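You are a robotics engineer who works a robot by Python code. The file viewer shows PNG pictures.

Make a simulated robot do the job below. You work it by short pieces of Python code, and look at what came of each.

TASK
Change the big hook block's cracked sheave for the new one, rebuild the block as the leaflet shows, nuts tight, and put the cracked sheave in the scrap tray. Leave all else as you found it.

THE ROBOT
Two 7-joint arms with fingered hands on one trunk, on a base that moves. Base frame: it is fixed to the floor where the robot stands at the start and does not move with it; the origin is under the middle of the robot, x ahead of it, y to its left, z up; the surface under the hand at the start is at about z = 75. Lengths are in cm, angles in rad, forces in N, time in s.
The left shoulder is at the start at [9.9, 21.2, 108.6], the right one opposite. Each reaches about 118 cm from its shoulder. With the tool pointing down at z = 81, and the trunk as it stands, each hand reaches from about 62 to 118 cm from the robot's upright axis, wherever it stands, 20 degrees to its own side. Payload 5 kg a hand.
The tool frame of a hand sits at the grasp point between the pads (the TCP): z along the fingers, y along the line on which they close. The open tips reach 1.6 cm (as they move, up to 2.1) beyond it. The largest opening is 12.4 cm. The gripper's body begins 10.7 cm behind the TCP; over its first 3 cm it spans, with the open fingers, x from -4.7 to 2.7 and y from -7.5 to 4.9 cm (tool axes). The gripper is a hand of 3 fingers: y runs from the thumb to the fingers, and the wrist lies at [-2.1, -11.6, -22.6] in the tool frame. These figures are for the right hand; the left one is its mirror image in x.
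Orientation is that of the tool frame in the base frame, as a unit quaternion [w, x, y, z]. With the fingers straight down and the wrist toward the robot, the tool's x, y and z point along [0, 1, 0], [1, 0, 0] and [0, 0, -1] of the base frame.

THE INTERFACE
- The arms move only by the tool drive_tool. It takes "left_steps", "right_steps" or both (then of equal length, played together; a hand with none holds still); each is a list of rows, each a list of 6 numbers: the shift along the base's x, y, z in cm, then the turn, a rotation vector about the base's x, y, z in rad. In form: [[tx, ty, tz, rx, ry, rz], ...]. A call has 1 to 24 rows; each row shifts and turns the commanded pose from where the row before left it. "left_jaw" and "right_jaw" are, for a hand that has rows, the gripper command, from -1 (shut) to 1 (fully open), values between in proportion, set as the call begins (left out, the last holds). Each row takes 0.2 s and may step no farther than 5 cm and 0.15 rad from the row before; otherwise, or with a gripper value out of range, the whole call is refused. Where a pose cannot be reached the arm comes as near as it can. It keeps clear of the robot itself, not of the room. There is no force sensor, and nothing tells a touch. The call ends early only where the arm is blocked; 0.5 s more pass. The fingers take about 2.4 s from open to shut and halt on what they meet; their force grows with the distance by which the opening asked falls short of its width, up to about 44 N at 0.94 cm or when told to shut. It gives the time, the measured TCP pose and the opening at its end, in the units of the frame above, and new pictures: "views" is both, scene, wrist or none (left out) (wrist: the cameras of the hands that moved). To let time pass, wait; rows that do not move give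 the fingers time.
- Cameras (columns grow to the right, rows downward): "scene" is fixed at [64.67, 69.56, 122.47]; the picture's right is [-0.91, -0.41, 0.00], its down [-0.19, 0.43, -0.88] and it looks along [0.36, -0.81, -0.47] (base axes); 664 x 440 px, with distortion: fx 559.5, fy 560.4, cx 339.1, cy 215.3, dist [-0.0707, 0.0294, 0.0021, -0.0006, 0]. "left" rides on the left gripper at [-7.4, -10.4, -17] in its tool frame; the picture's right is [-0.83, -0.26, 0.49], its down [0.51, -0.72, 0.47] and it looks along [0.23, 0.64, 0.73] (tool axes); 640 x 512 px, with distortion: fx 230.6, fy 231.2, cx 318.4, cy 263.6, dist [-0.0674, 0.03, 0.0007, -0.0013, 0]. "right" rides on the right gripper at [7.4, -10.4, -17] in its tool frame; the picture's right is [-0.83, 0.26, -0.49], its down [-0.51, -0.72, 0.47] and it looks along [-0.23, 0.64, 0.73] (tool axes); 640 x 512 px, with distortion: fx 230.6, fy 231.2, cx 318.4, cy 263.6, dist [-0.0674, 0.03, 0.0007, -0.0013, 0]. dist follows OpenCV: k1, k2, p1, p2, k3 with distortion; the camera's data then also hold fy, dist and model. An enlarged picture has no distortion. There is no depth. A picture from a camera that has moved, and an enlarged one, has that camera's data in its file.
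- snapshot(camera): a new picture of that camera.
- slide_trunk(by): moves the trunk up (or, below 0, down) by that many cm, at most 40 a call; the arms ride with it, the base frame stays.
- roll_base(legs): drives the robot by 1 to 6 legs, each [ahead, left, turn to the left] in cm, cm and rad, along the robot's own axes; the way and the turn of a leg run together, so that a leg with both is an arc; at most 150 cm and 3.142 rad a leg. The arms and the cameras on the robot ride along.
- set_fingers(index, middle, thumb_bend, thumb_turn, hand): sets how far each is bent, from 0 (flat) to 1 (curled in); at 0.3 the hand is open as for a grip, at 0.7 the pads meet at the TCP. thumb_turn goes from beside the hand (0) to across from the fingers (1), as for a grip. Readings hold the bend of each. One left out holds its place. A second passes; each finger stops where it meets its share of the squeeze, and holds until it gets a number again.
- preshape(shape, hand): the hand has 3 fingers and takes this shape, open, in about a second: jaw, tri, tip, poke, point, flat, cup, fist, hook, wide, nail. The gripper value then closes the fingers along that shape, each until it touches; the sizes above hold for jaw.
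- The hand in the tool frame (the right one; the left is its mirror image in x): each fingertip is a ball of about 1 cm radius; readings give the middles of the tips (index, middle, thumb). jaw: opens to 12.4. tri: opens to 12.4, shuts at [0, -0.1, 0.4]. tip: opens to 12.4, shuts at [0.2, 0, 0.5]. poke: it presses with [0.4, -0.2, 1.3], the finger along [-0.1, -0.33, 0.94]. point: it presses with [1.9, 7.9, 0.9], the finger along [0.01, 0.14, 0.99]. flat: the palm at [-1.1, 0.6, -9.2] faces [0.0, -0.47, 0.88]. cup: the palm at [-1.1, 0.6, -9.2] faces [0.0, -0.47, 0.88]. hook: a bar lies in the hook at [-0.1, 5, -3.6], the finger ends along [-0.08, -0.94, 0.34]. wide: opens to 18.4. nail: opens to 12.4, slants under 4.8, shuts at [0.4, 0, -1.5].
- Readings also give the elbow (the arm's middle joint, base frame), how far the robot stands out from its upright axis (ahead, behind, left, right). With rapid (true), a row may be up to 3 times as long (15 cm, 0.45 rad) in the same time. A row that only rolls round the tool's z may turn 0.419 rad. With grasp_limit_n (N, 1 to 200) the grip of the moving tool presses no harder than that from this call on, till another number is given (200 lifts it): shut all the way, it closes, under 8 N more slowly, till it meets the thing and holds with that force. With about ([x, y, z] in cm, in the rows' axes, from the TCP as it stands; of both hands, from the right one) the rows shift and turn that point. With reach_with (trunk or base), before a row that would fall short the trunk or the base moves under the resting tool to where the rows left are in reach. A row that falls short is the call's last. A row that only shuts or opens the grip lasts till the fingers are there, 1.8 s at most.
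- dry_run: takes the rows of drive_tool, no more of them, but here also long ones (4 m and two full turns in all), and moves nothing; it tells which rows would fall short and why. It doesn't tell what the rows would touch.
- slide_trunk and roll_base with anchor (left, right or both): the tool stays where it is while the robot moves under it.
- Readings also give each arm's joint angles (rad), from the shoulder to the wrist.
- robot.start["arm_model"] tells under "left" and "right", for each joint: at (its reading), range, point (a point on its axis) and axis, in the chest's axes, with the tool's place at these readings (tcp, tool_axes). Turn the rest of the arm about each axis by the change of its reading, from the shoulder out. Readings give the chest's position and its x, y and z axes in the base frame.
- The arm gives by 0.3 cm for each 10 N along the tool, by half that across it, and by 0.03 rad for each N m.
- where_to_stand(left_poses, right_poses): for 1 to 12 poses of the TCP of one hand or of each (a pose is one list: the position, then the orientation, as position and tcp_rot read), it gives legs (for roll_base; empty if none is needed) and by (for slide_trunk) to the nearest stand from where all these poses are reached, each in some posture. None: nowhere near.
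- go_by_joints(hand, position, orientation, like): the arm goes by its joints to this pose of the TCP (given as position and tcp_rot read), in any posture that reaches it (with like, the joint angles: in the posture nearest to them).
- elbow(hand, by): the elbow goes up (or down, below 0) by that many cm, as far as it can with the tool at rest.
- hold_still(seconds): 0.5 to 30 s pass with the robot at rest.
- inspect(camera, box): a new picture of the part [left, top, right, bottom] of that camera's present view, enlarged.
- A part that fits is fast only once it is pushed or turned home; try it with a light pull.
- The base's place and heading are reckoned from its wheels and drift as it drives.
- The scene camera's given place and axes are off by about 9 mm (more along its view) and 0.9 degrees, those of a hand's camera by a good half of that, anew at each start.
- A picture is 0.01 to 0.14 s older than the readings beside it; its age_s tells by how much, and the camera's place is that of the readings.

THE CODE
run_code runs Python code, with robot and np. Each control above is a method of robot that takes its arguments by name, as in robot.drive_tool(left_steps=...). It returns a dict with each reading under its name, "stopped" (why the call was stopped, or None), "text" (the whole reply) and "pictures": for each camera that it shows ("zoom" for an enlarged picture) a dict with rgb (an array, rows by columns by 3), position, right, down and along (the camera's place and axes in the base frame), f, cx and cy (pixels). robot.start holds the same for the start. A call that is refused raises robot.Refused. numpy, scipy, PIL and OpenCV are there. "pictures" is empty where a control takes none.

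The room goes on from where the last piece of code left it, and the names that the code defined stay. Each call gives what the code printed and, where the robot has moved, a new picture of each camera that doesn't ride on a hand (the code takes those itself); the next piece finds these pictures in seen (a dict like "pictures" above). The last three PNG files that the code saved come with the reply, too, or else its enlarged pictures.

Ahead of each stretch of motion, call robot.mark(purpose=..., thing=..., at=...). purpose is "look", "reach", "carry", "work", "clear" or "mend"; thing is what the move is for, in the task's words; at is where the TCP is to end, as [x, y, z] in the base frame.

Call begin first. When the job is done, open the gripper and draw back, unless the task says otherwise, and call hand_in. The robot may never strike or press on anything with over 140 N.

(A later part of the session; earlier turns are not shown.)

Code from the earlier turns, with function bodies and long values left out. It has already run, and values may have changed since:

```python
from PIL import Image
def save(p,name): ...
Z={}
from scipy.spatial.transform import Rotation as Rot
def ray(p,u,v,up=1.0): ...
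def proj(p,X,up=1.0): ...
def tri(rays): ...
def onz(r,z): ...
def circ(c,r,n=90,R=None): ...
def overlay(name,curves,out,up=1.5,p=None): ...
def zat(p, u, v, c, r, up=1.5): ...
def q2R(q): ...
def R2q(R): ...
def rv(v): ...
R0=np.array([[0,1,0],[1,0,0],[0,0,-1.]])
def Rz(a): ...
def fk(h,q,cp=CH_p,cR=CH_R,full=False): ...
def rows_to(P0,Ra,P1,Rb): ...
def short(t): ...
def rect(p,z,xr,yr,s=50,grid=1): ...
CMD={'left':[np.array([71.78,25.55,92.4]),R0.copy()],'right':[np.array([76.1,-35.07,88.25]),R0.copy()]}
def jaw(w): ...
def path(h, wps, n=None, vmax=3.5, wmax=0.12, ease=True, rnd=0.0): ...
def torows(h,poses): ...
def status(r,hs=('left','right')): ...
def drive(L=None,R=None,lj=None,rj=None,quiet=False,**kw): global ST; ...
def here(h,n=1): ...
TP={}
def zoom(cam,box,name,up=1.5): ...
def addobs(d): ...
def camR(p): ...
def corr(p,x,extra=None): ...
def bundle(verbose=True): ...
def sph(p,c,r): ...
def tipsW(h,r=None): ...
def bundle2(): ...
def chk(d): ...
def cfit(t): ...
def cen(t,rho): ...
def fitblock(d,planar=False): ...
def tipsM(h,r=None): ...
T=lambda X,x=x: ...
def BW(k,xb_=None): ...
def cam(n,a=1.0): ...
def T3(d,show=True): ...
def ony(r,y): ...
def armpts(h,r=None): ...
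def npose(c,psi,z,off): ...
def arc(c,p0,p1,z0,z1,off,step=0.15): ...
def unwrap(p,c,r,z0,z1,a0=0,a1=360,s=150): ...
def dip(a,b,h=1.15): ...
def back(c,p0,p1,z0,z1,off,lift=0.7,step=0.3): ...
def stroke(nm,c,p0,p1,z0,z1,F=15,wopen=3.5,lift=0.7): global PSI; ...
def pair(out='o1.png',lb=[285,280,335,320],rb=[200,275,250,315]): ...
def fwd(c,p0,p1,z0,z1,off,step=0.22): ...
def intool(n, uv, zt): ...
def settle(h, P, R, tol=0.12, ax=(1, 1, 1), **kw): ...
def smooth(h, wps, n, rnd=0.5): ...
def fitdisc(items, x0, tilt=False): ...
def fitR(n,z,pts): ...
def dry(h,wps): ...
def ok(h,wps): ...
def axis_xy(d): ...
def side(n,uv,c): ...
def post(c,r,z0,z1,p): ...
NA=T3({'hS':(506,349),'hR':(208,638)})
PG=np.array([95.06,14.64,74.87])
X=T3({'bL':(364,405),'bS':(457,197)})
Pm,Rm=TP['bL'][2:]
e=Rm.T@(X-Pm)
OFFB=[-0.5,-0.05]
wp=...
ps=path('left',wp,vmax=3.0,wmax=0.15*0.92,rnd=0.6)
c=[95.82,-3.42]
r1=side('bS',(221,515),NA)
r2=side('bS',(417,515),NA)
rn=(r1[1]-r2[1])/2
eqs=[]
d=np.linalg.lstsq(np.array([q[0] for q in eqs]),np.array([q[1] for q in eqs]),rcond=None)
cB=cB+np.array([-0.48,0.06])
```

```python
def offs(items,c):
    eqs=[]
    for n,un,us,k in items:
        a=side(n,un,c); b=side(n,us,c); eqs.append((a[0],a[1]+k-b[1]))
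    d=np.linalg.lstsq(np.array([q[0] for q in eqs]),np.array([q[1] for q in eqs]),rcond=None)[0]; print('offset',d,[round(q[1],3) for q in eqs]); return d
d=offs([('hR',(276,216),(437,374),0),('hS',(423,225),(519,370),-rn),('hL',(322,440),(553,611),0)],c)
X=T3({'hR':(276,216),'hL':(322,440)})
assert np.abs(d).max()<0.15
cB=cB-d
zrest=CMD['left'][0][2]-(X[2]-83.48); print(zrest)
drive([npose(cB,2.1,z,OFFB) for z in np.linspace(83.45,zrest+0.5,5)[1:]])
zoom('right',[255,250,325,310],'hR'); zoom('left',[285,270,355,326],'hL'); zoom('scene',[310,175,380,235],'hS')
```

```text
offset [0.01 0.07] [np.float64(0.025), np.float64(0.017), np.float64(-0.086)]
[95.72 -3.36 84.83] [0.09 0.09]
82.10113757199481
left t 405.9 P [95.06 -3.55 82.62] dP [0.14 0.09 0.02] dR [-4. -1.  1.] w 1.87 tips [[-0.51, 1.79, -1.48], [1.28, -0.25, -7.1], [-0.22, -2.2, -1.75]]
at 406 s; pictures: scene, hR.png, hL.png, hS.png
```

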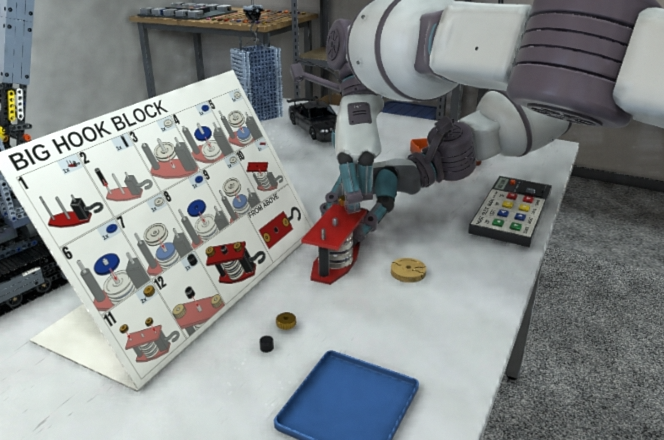

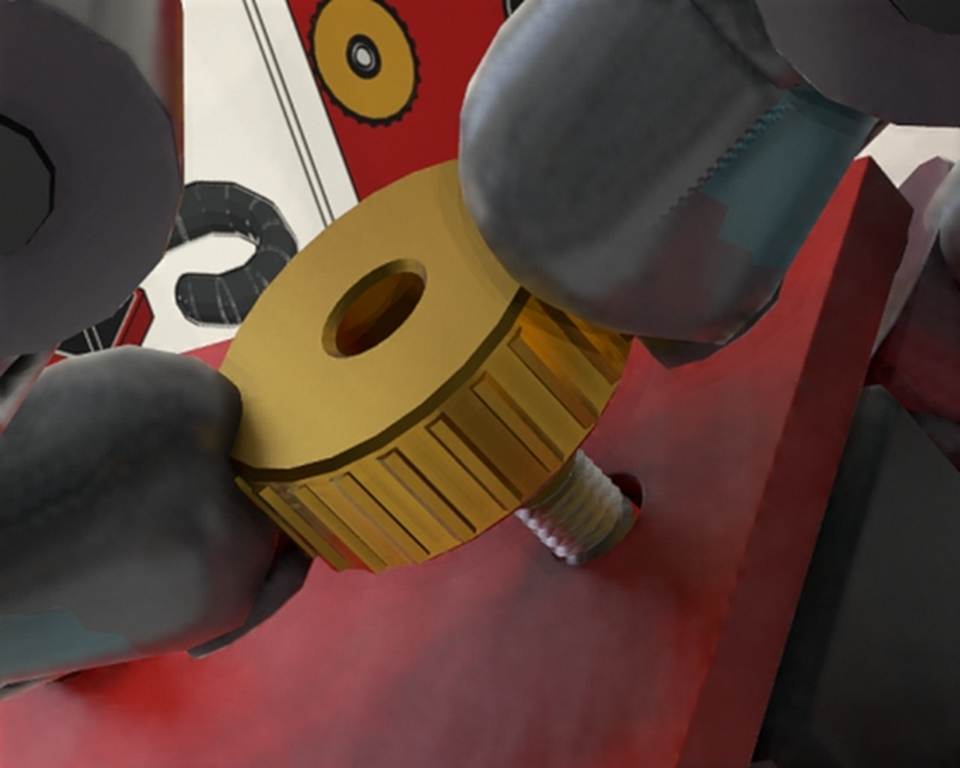

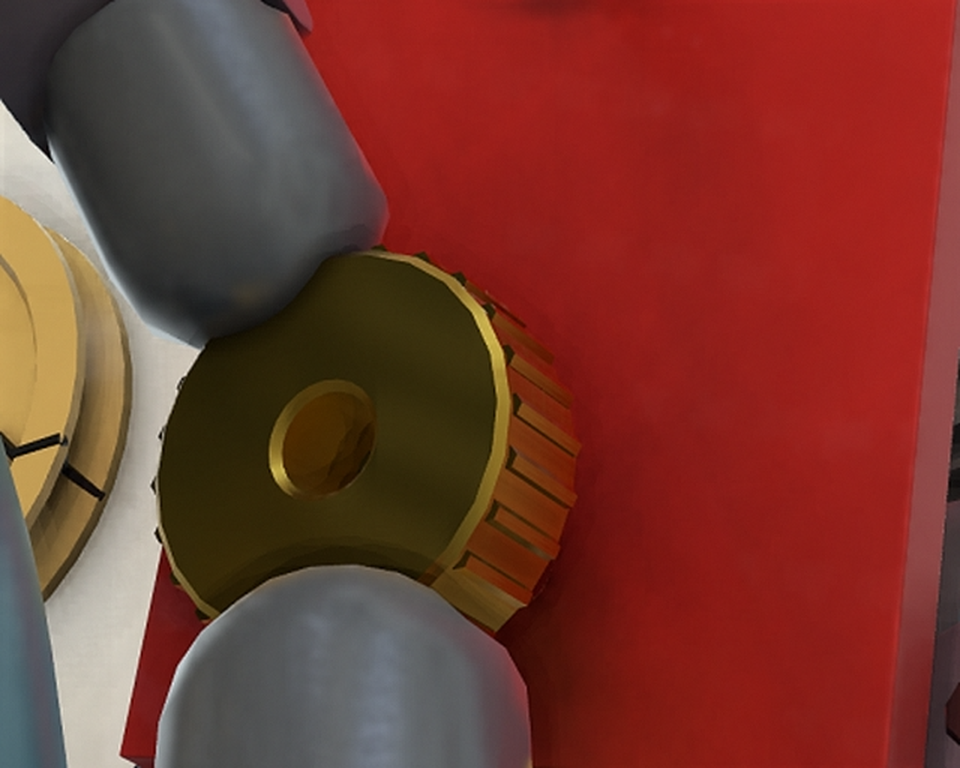

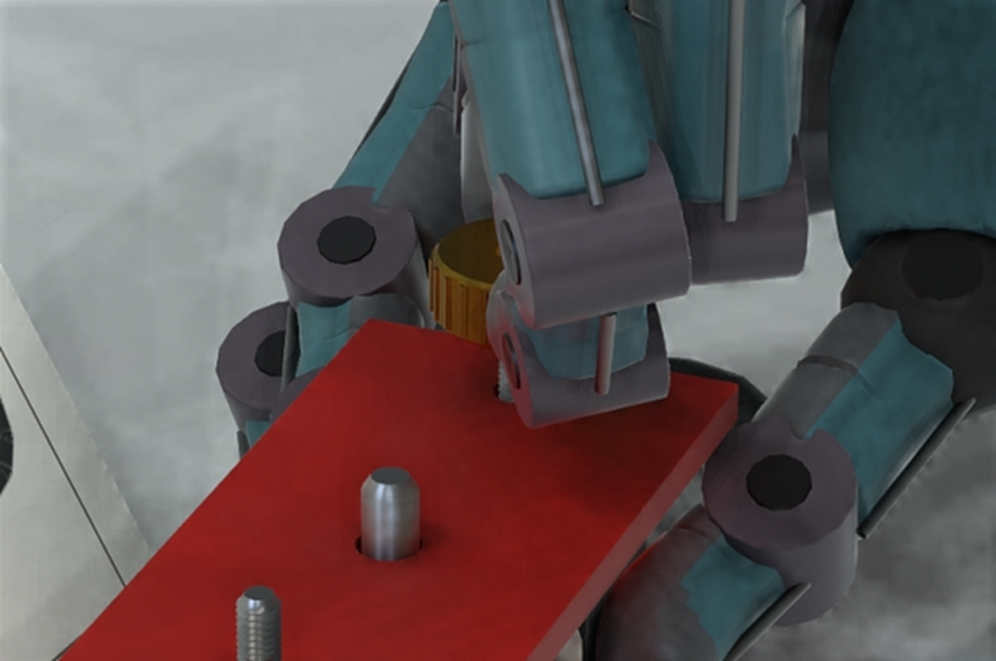

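```python
def zline(n,uv,c):
    o,dd=ray(cam(n),*uv,1.5); t=((np.array(c)-o[:2])@dd[:2])/(dd[:2]@dd[:2]); return (o+t*dd)[2]
zs=zline('hR',(437,374),c); zn=zline('hR',(374,308),c); print(zs,zn,zn-zs+83.28)
z0=CMD['left'][0][2]-(zn-zs+83.28-83.48)-0.05; print(z0)
robot.mark(purpose='work',thing='nut',at=[95.4,-3.6,82.0])
drive([npose(cB,2.1,z,OFFB) for z in (z0+0.28,z0+0.05,z0)])
zoom('right',[255,250,325,310],'h0')
r=drive(fwd(cB,2.1,-2.5,z0,z0-0.07,OFFB),rapid=True); PSI=-2.5; TURN={'A':0.0,'B':-4.6}
zoom('right',[255,250,325,310],'hR'); zoom('scene',[310,175,380,235],'hS')
```

```text
83.20727126139305 83.85564434660016 83.92837308520711
82.1027644867877
left t 406.7 P [94.95 -3.58 81.95] dP [ 0.03  0.06 -0.15] dR [-4. -1.  1.] w 1.86 tips [[-0.51, 1.79, -1.48], [1.28, -0.25, -7.1], [-0.22, -2.2, -1.75]]
left t 411.7 P [95.78 -3.91 82.29] dP [ 0.15 -0.05  0.26] dR [-10.  -6.  -4.] w 1.86 tips [[-0.51, 1.75, -1.52], [1.28, -0.25, -7.1], [-0.2, -2.17, -1.71]]
at 412 s; pictures: scene, h0.png, hR.png, hS.png
```

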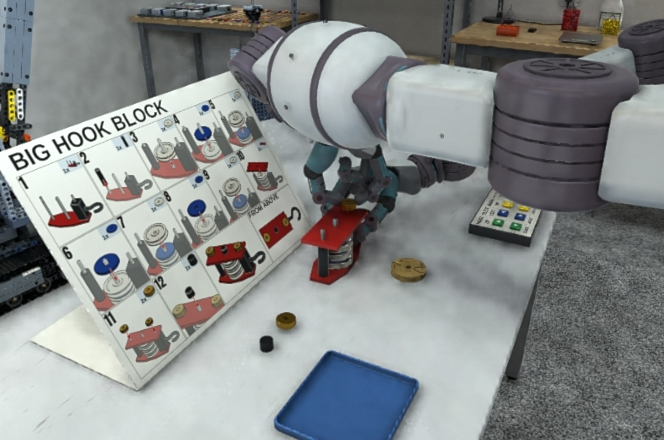

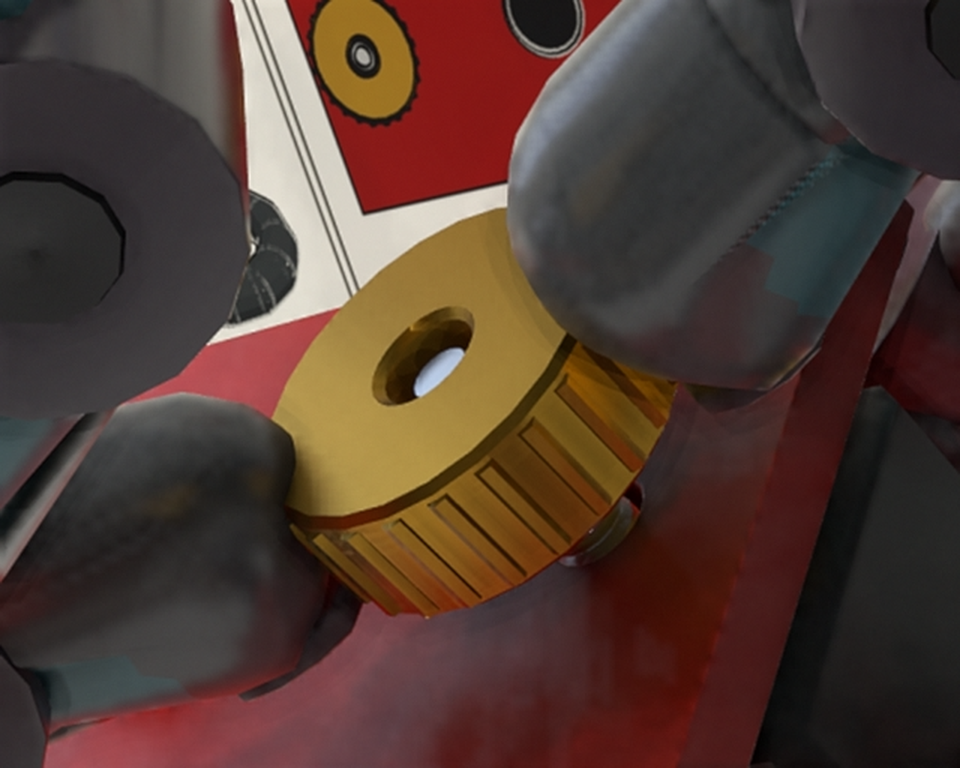

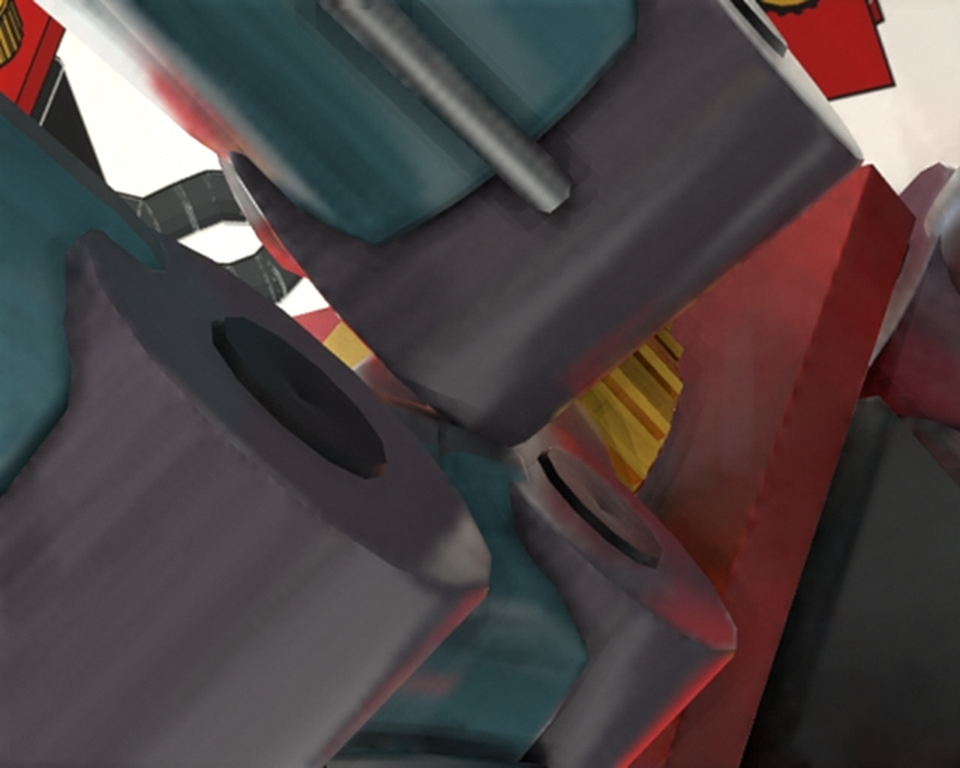

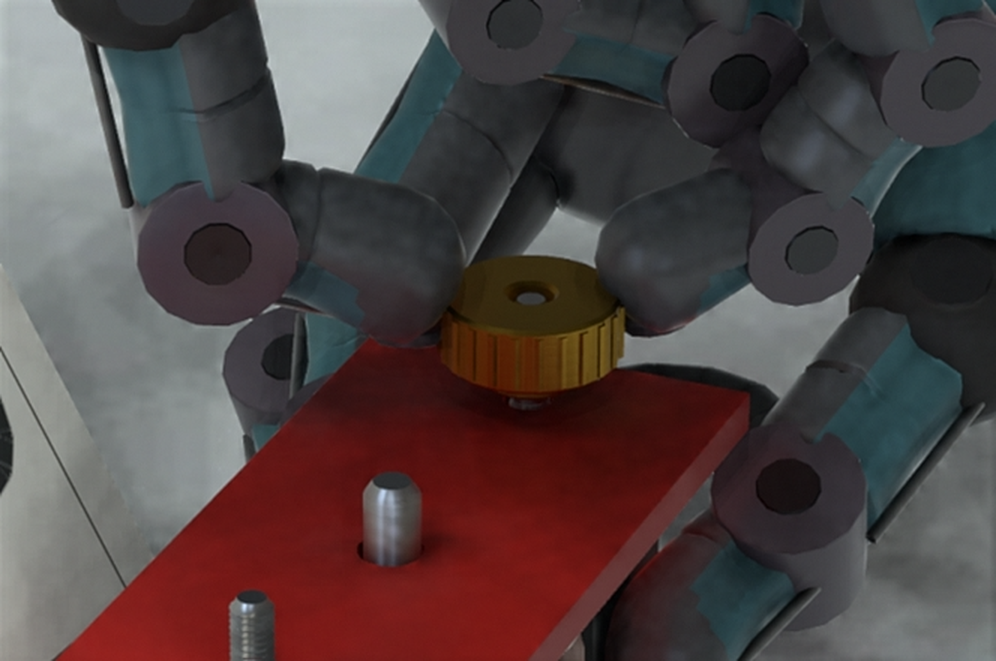

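```python
print(zline('h0',(423,356),c)-zs+83.28)
cB=np.array([95.46,-3.43]); OFFN=[-0.52,-0.03]
DZ={'s':0.0,'e':0.2}
def go_back(c,p0,zt,wopen=3.5,lift=0.6):
    global PSI
    r=drive(here('left')+back(c,PSI,p0,CMD['left'][0][2],zt-DZ['s'],OFFN,lift),lj=wopen,rapid=True); PSI=p0
    DZ['s']=0.5*DZ['s']+0.5*(r['left_position'][2]-CMD['left'][0][2])
    return r
def go_fwd(nm,c,p1,zt,F=15):
    global PSI
    z0=CMD['left'][0][2]
    r=drive(here('left')+fwd(c,PSI,p1,z0,zt-DZ['e'],OFFN),lj=0,grasp_limit_n=F,rapid=True); TURN[nm]+=p1-PSI; PSI=p1
    DZ['e']=0.5*DZ['e']+0.5*(r['left_position'][2]-CMD['left'][0][2])
    return r
go_back(cB,2.1,82.05)
zoom('right',[255,250,325,310],'hR'); zoom('left',[285,270,355,326],'hL'); zoom('scene',[310,175,380,235],'hS')
```

```text
83.43976300951773
left t 416.8 P [95.14 -3.56 82.12] dP [0.14 0.11 0.07] dR [-8. -0.  1.] w 3.58 tips [[-0.42, 2.68, -1.47], [1.27, -0.46, -5.71], [-0.3, -2.81, -1.6]]
at 417 s; pictures: scene, hR.png, hL.png, hS.png
```

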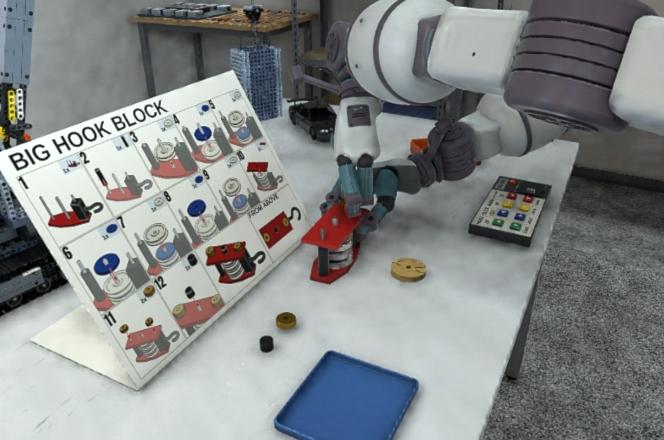

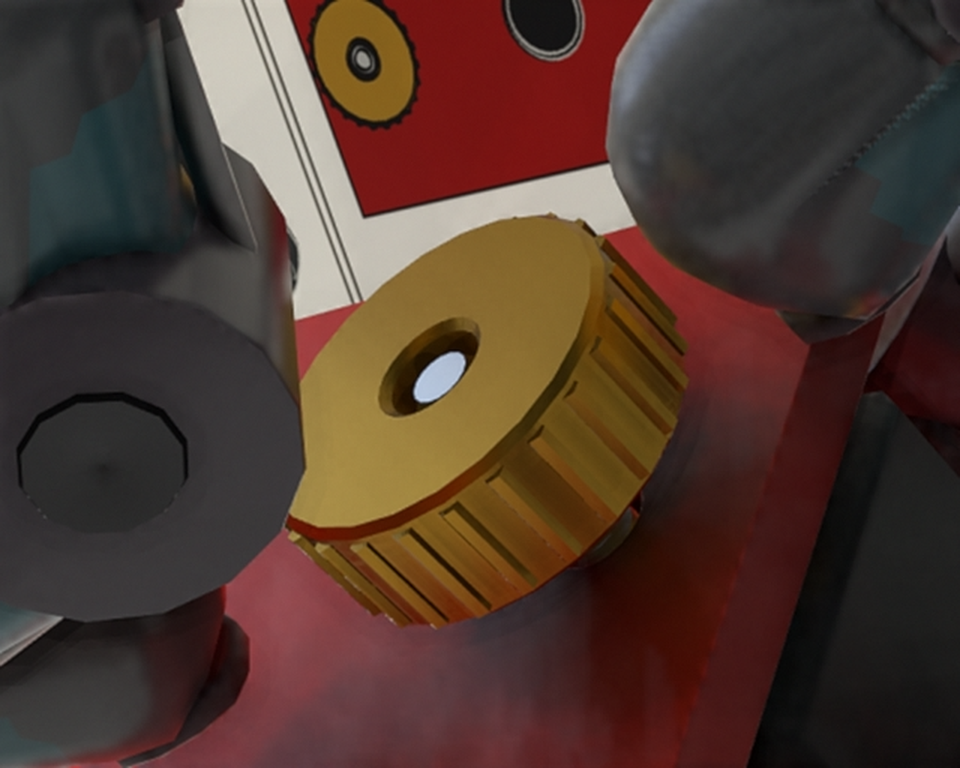

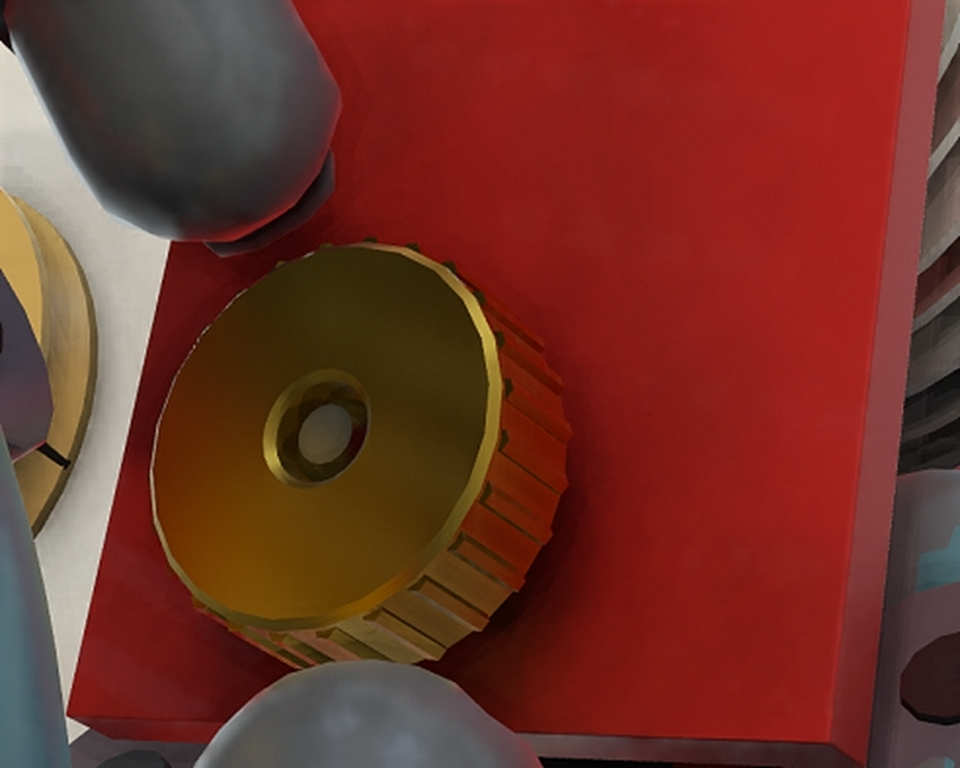

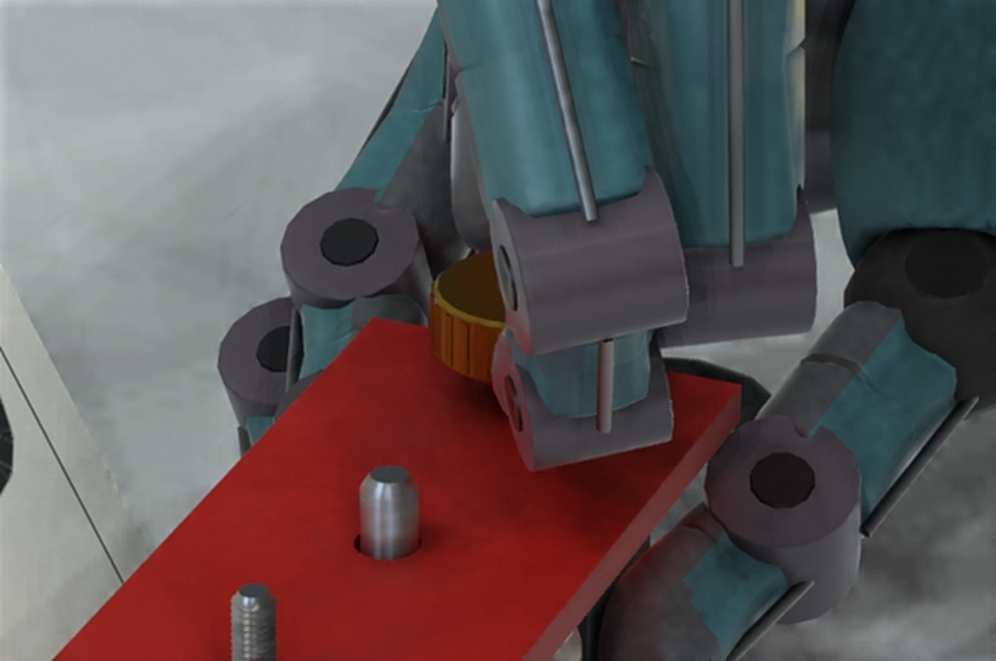

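```python
print(zline('hR',(429,367),c)-zline('hR',(440,377),c))
ims=[]
for k in range(3):
    go_fwd('B',cB,-2.5,82.05)
    go_back(cB,2.1,82.0)
    zoom('right',[270,265,310,297],'k%d'%k)
print(TURN,DZ)
```

```text
0.10696667234164181
left t 422.8 P [95.94 -3.97 82.01] dP [ 0.19 -0.11  0.16] dR [-12.  -5.   0.] w 1.81 tips [[-0.55, 1.67, -1.55], [1.25, -0.25, -7.07], [-0.23, -2.15, -1.77]]
left t 427.9 P [95.06 -3.59 82.  ] dP [0.06 0.08 0.03] dR [-2. -1.  5.] w 3.6 tips [[-0.42, 2.77, -1.52], [1.31, -0.4, -5.68], [-0.22, -2.88, -1.75]]
left t 433.8 P [95.8  -3.74 82.14] dP [0.05 0.12 0.27] dR [-9. -9.  0.] w 1.79 tips [[-0.58, 1.79, -1.38], [1.28, -0.29, -7.1], [-0.31, -2.14, -1.81]]
left t 439.0 P [95.13 -3.64 82.13] dP [0.13 0.03 0.16] dR [ 1. -4.  7.] w 3.53 tips [[-0.42, 2.73, -1.48], [1.26, -0.41, -5.71], [-0.29, -2.85, -1.62]]
left t 444.9 P [95.8  -3.91 82.29] dP [ 0.05 -0.05  0.47] dR [-1. -6. -3.] w 1.81 tips [[-0.4, 1.71, -1.52], [1.31, -0.31, -7.08], [-0.41, -2.18, -1.66]]
left t 450.1 P [95.2  -3.69 81.94] dP [ 0.2  -0.02  0.04] dR [-2.  1.  3.] w 3.65 tips [[-0.33, 2.81, -1.42], [1.36, -0.38, -5.76], [-0.35, -2.82, -1.64]]
{'A': 0.0, 'B': -18.4} {'s': np.float64(0.06999999999999407), 'e': np.float64(0.34500000000001274)}
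at 450 s; pictures: scene, k0.png, k1.png, k2.png
```

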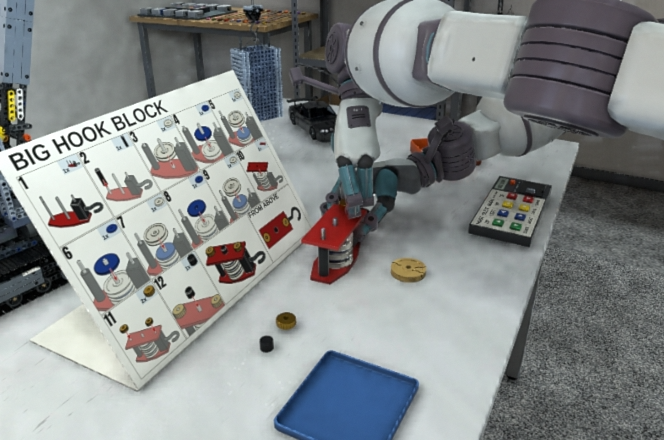

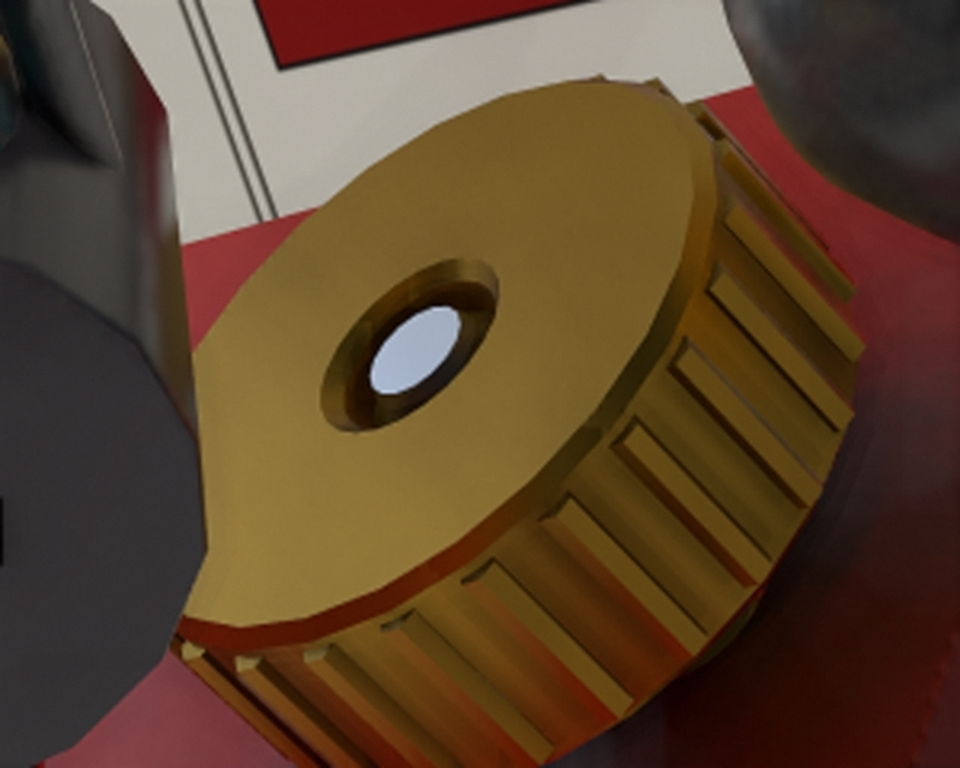

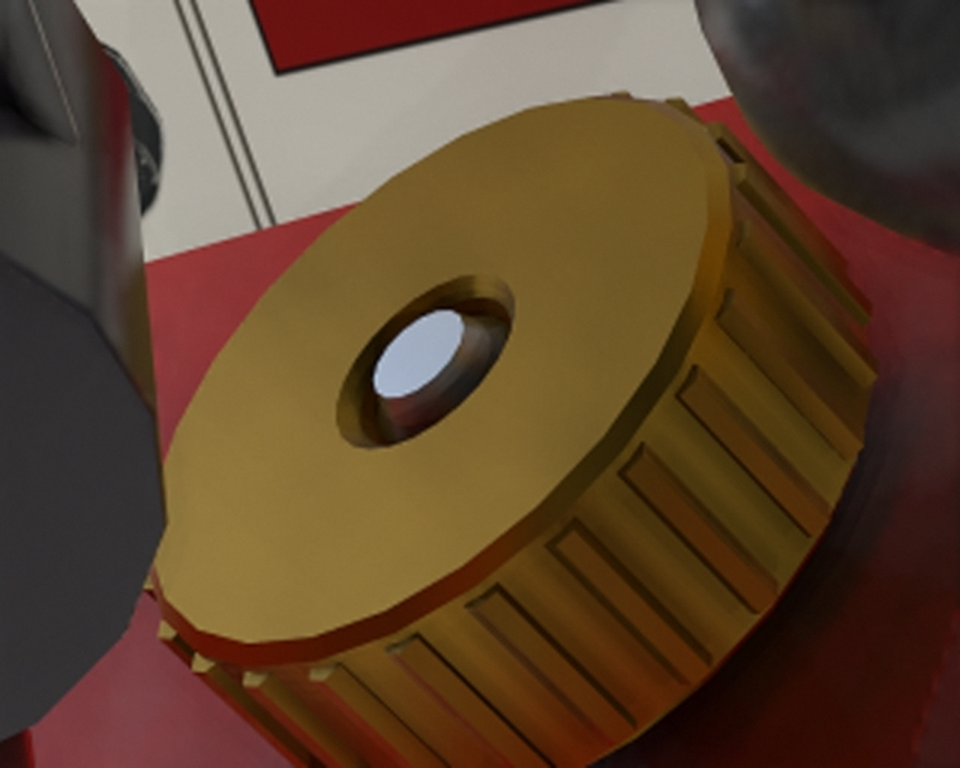

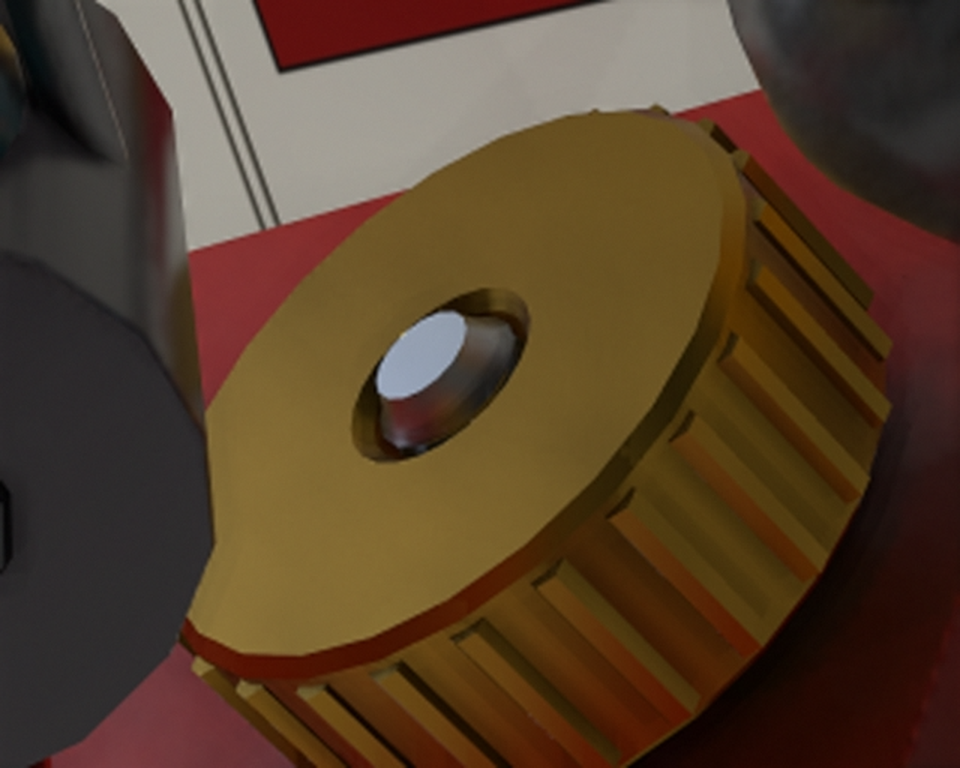

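```python
for n,a,b in [('k0',(410,346),(415,350)),('k1',(426,362),(419,353)),('k2',(441,375),(421,354))]: print(zline(n,b,c)-zline(n,a,c))
go_fwd('B',cB,-2.5,82.05)
zoom('scene',[332,193,368,217],'gS')
go_back(cB,2.1,81.85)
zoom('right',[270,265,310,297],'k3'); zoom('left',[285,270,355,326],'hL')
print(list(Z.keys()))
```

```text
-0.026205359842521148
0.047014512450488155
0.12041313726186331
left t 455.9 P [95.88 -3.89 81.99] dP [ 0.13 -0.03  0.29] dR [ -1. -11.   2.] w 1.79 tips [[-0.6, 1.78, -1.37], [1.35, -0.34, -7.08], [-0.3, -2.12, -1.7]]
left t 461.0 P [95.1  -3.57 81.8 ] dP [0.1  0.1  0.02] dR [-2.  1.  7.] w 3.59 tips [[-0.39, 2.79, -1.39], [1.24, -0.41, -5.8], [-0.3, -2.85, -1.69]]
['a1', 'a2', 'a3', 'a4', 'a5', 'a6', 'b1', 'b2', 'b3', 'c1', 'c2', 'c3', 's1', 'd1', 'd2', 'd3', 'e1', 'f1', 'f2', 'g1', 'g2', 'g3', 'h1', 'h2', 'h3', 'g4', 'capL', 'g5', 'g6', 'nA0', 'nutAL', 'nutBL', 'plateL', 'stackL0', 'stackL', 'spL0', 'cL', 'cR', 'nL', 'aL', 'aR', 'PLsp', 'bL', 'bR', 'bS', 'nS', 'crkHeld', 'axR', 'axS', 'hR', 'hS', 'hL', 'o1', 'pS', 'zR', 'zS', 'topR', 'h0', 'k0', 'k1', 'k2', 'gS', 'k3']
at 461 s; pictures: scene, gS.png, k3.png, hL.png
```

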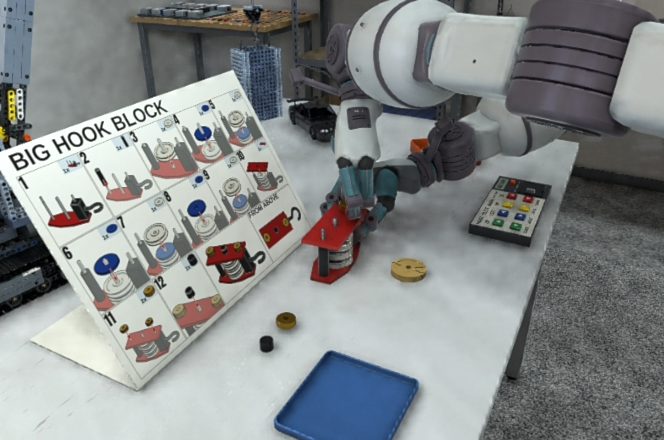

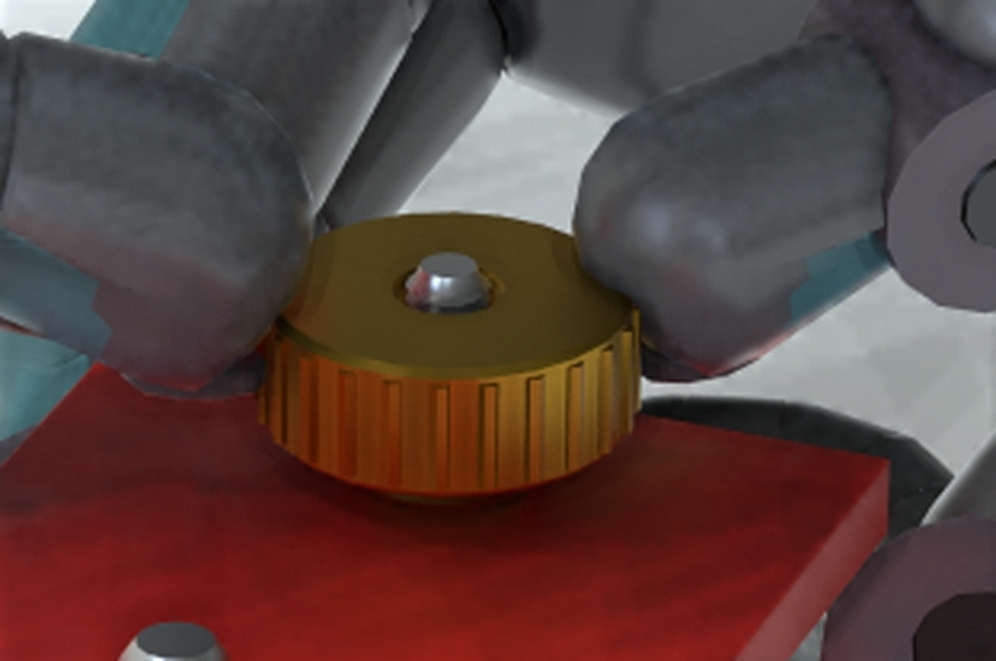

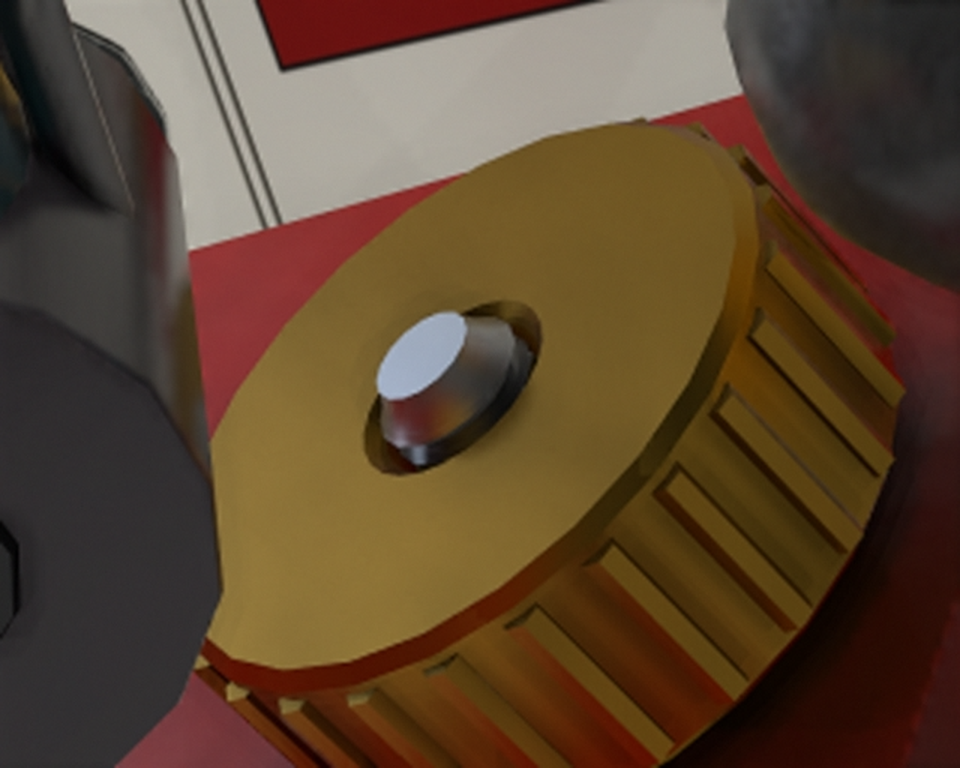

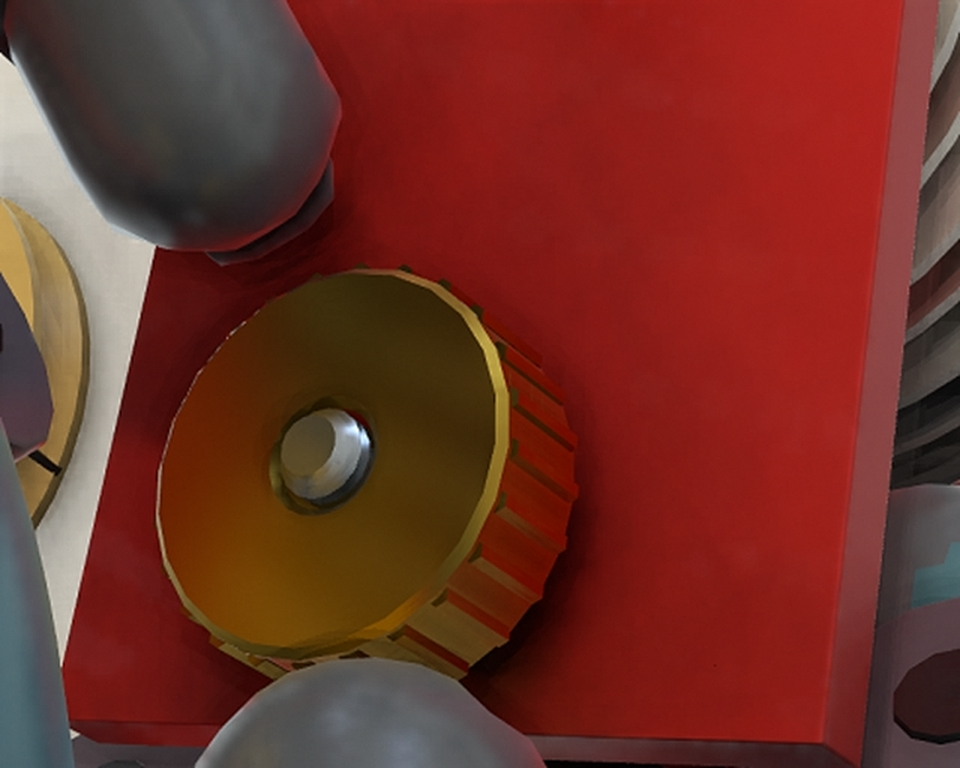

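```python
print(zline('k3',(421,355),c)-zline('k3',(452,388),c))
NBOX=[290,283,335,319]
def seg(nm,c,p1,z,name):
    global PSI
    r=drive(arc(c,PSI,p1,CMD['left'][0][2],z,OFFN,step=0.15)); TURN[nm]+=p1-PSI; PSI=p1
    zoom('left',NBOX,name); print('   right',r['right_position'],r['right_grip_width'],np.round(Rot.from_matrix(q2R(r['right_tcp_rot'])@CMD['right'][1].T).as_rotvec()*1000))
def tile(names,out,w=480):
    ims=[np.array(Image.fromarray(Z[n]['rgb']).resize((w,int(w*Z[n]['rgb'].shape[0]/Z[n]['rgb'].shape[1])),Image.LANCZOS)) for n in names]
    Image.fromarray(np.hstack(ims)).save(out)
drive([npose(cB,2.1,81.7,OFFN)]*1+[npose(cB,2.1,81.7,OFFN)]*5,lj=0,grasp_limit_n=35)
zoom('left',NBOX,'t0')
seg('B',cB,1.2,81.65,'t1')
zoom('right',[270,265,310,297],'k4')
tile(['t0','t1'],'o1.png',800)
```

```text
0.18845256046475356
left t 463.2 P [95.04 -3.5  81.51] dP [ 0.04  0.17 -0.19] dR [-2. -1.  1.] w 1.79 tips [[-0.64, 1.85, -1.45], [1.24, -0.28, -7.17], [-0.31, -2.09, -1.7]]
left t 464.9 P [95.04 -3.18 81.58] dP [ 0.05  0.03 -0.07] dR [-3.  7. -1.] w 1.79 tips [[-0.61, 1.75, -1.46], [1.24, -0.28, -7.17], [-0.45, -2.06, -1.59]]
   right [95.93, -3.94, 78.31] 2.17 [-7.  3. -0.]
at 465 s; pictures: scene, t1.png, k4.png, o1.png
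```

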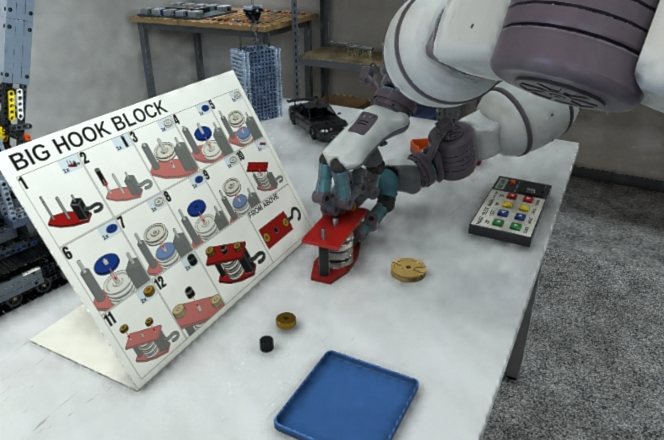

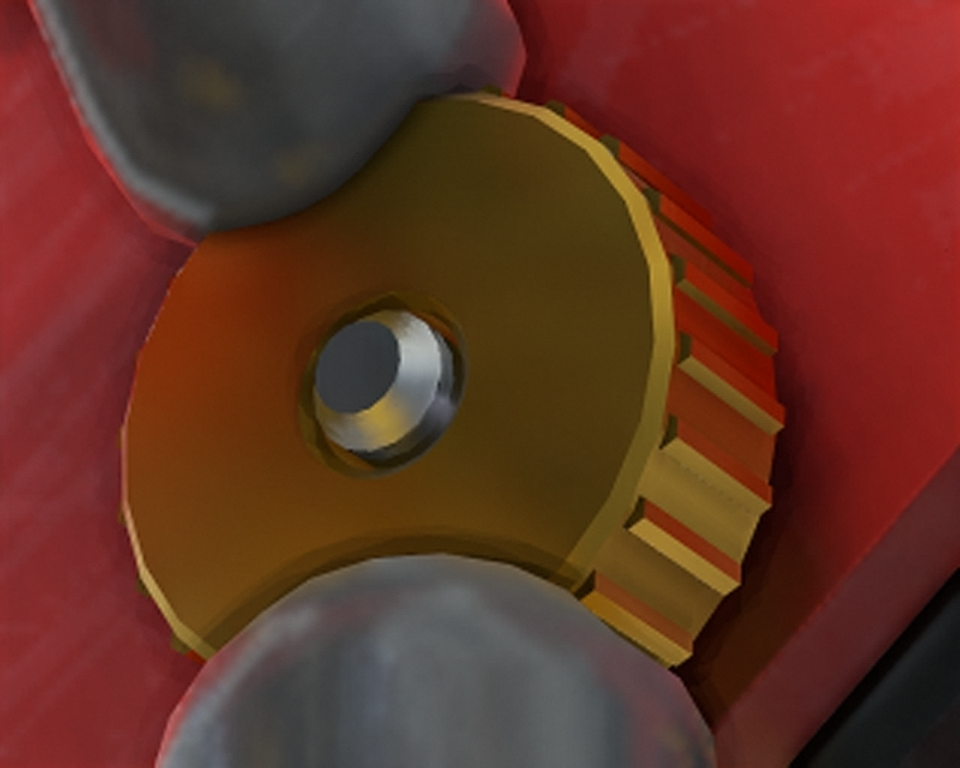

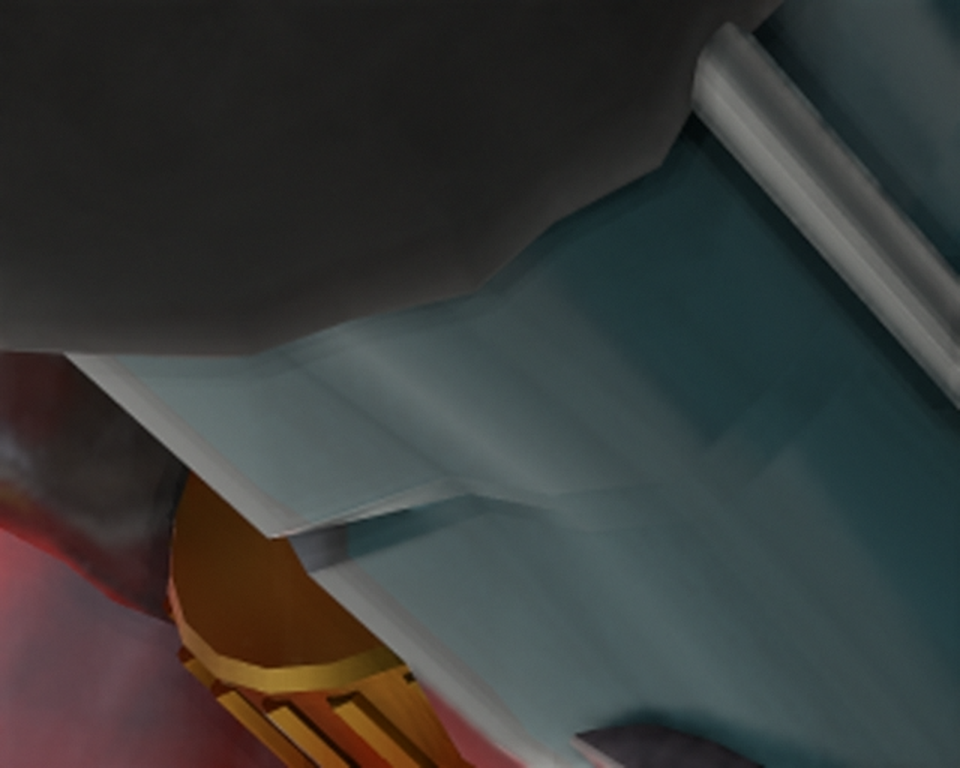

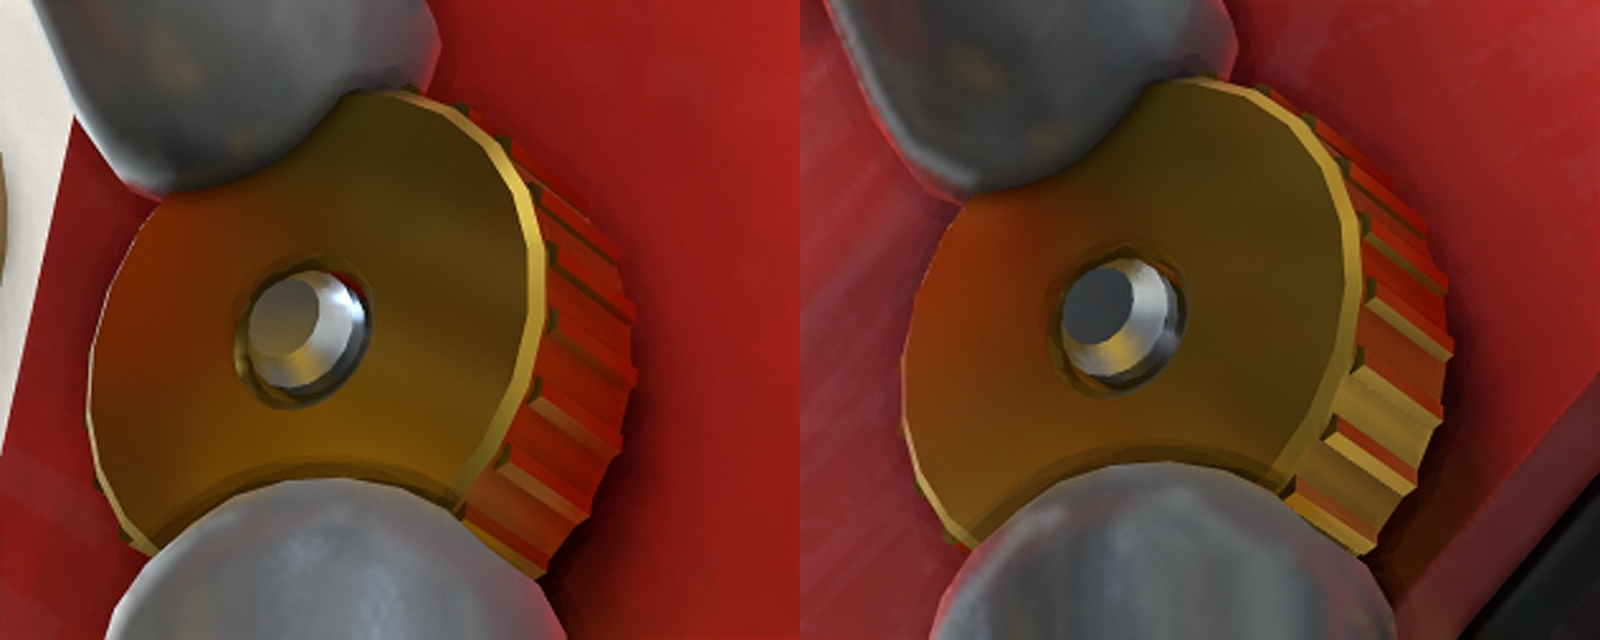

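```python
seg('B',cB,1.2-0.654,81.65,'t2')
tile(['t1','t2'],'o1.png',800)
zoom('scene',[310,175,380,235],'hS')
```

```text
left t 466.4 P [95.34 -2.69 81.54] dP [ 0.12  0.28 -0.11] dR [ 1.  6. -2.] w 1.76 tips [[-0.63, 1.87, -1.41], [1.24, -0.28, -7.17], [-0.45, -2.06, -1.59]]
   right [95.7, -3.89, 78.34] 2.12 [-4.  4. -2.]
at 466 s; pictures: scene, t2.png, o1.png, hS.png
```

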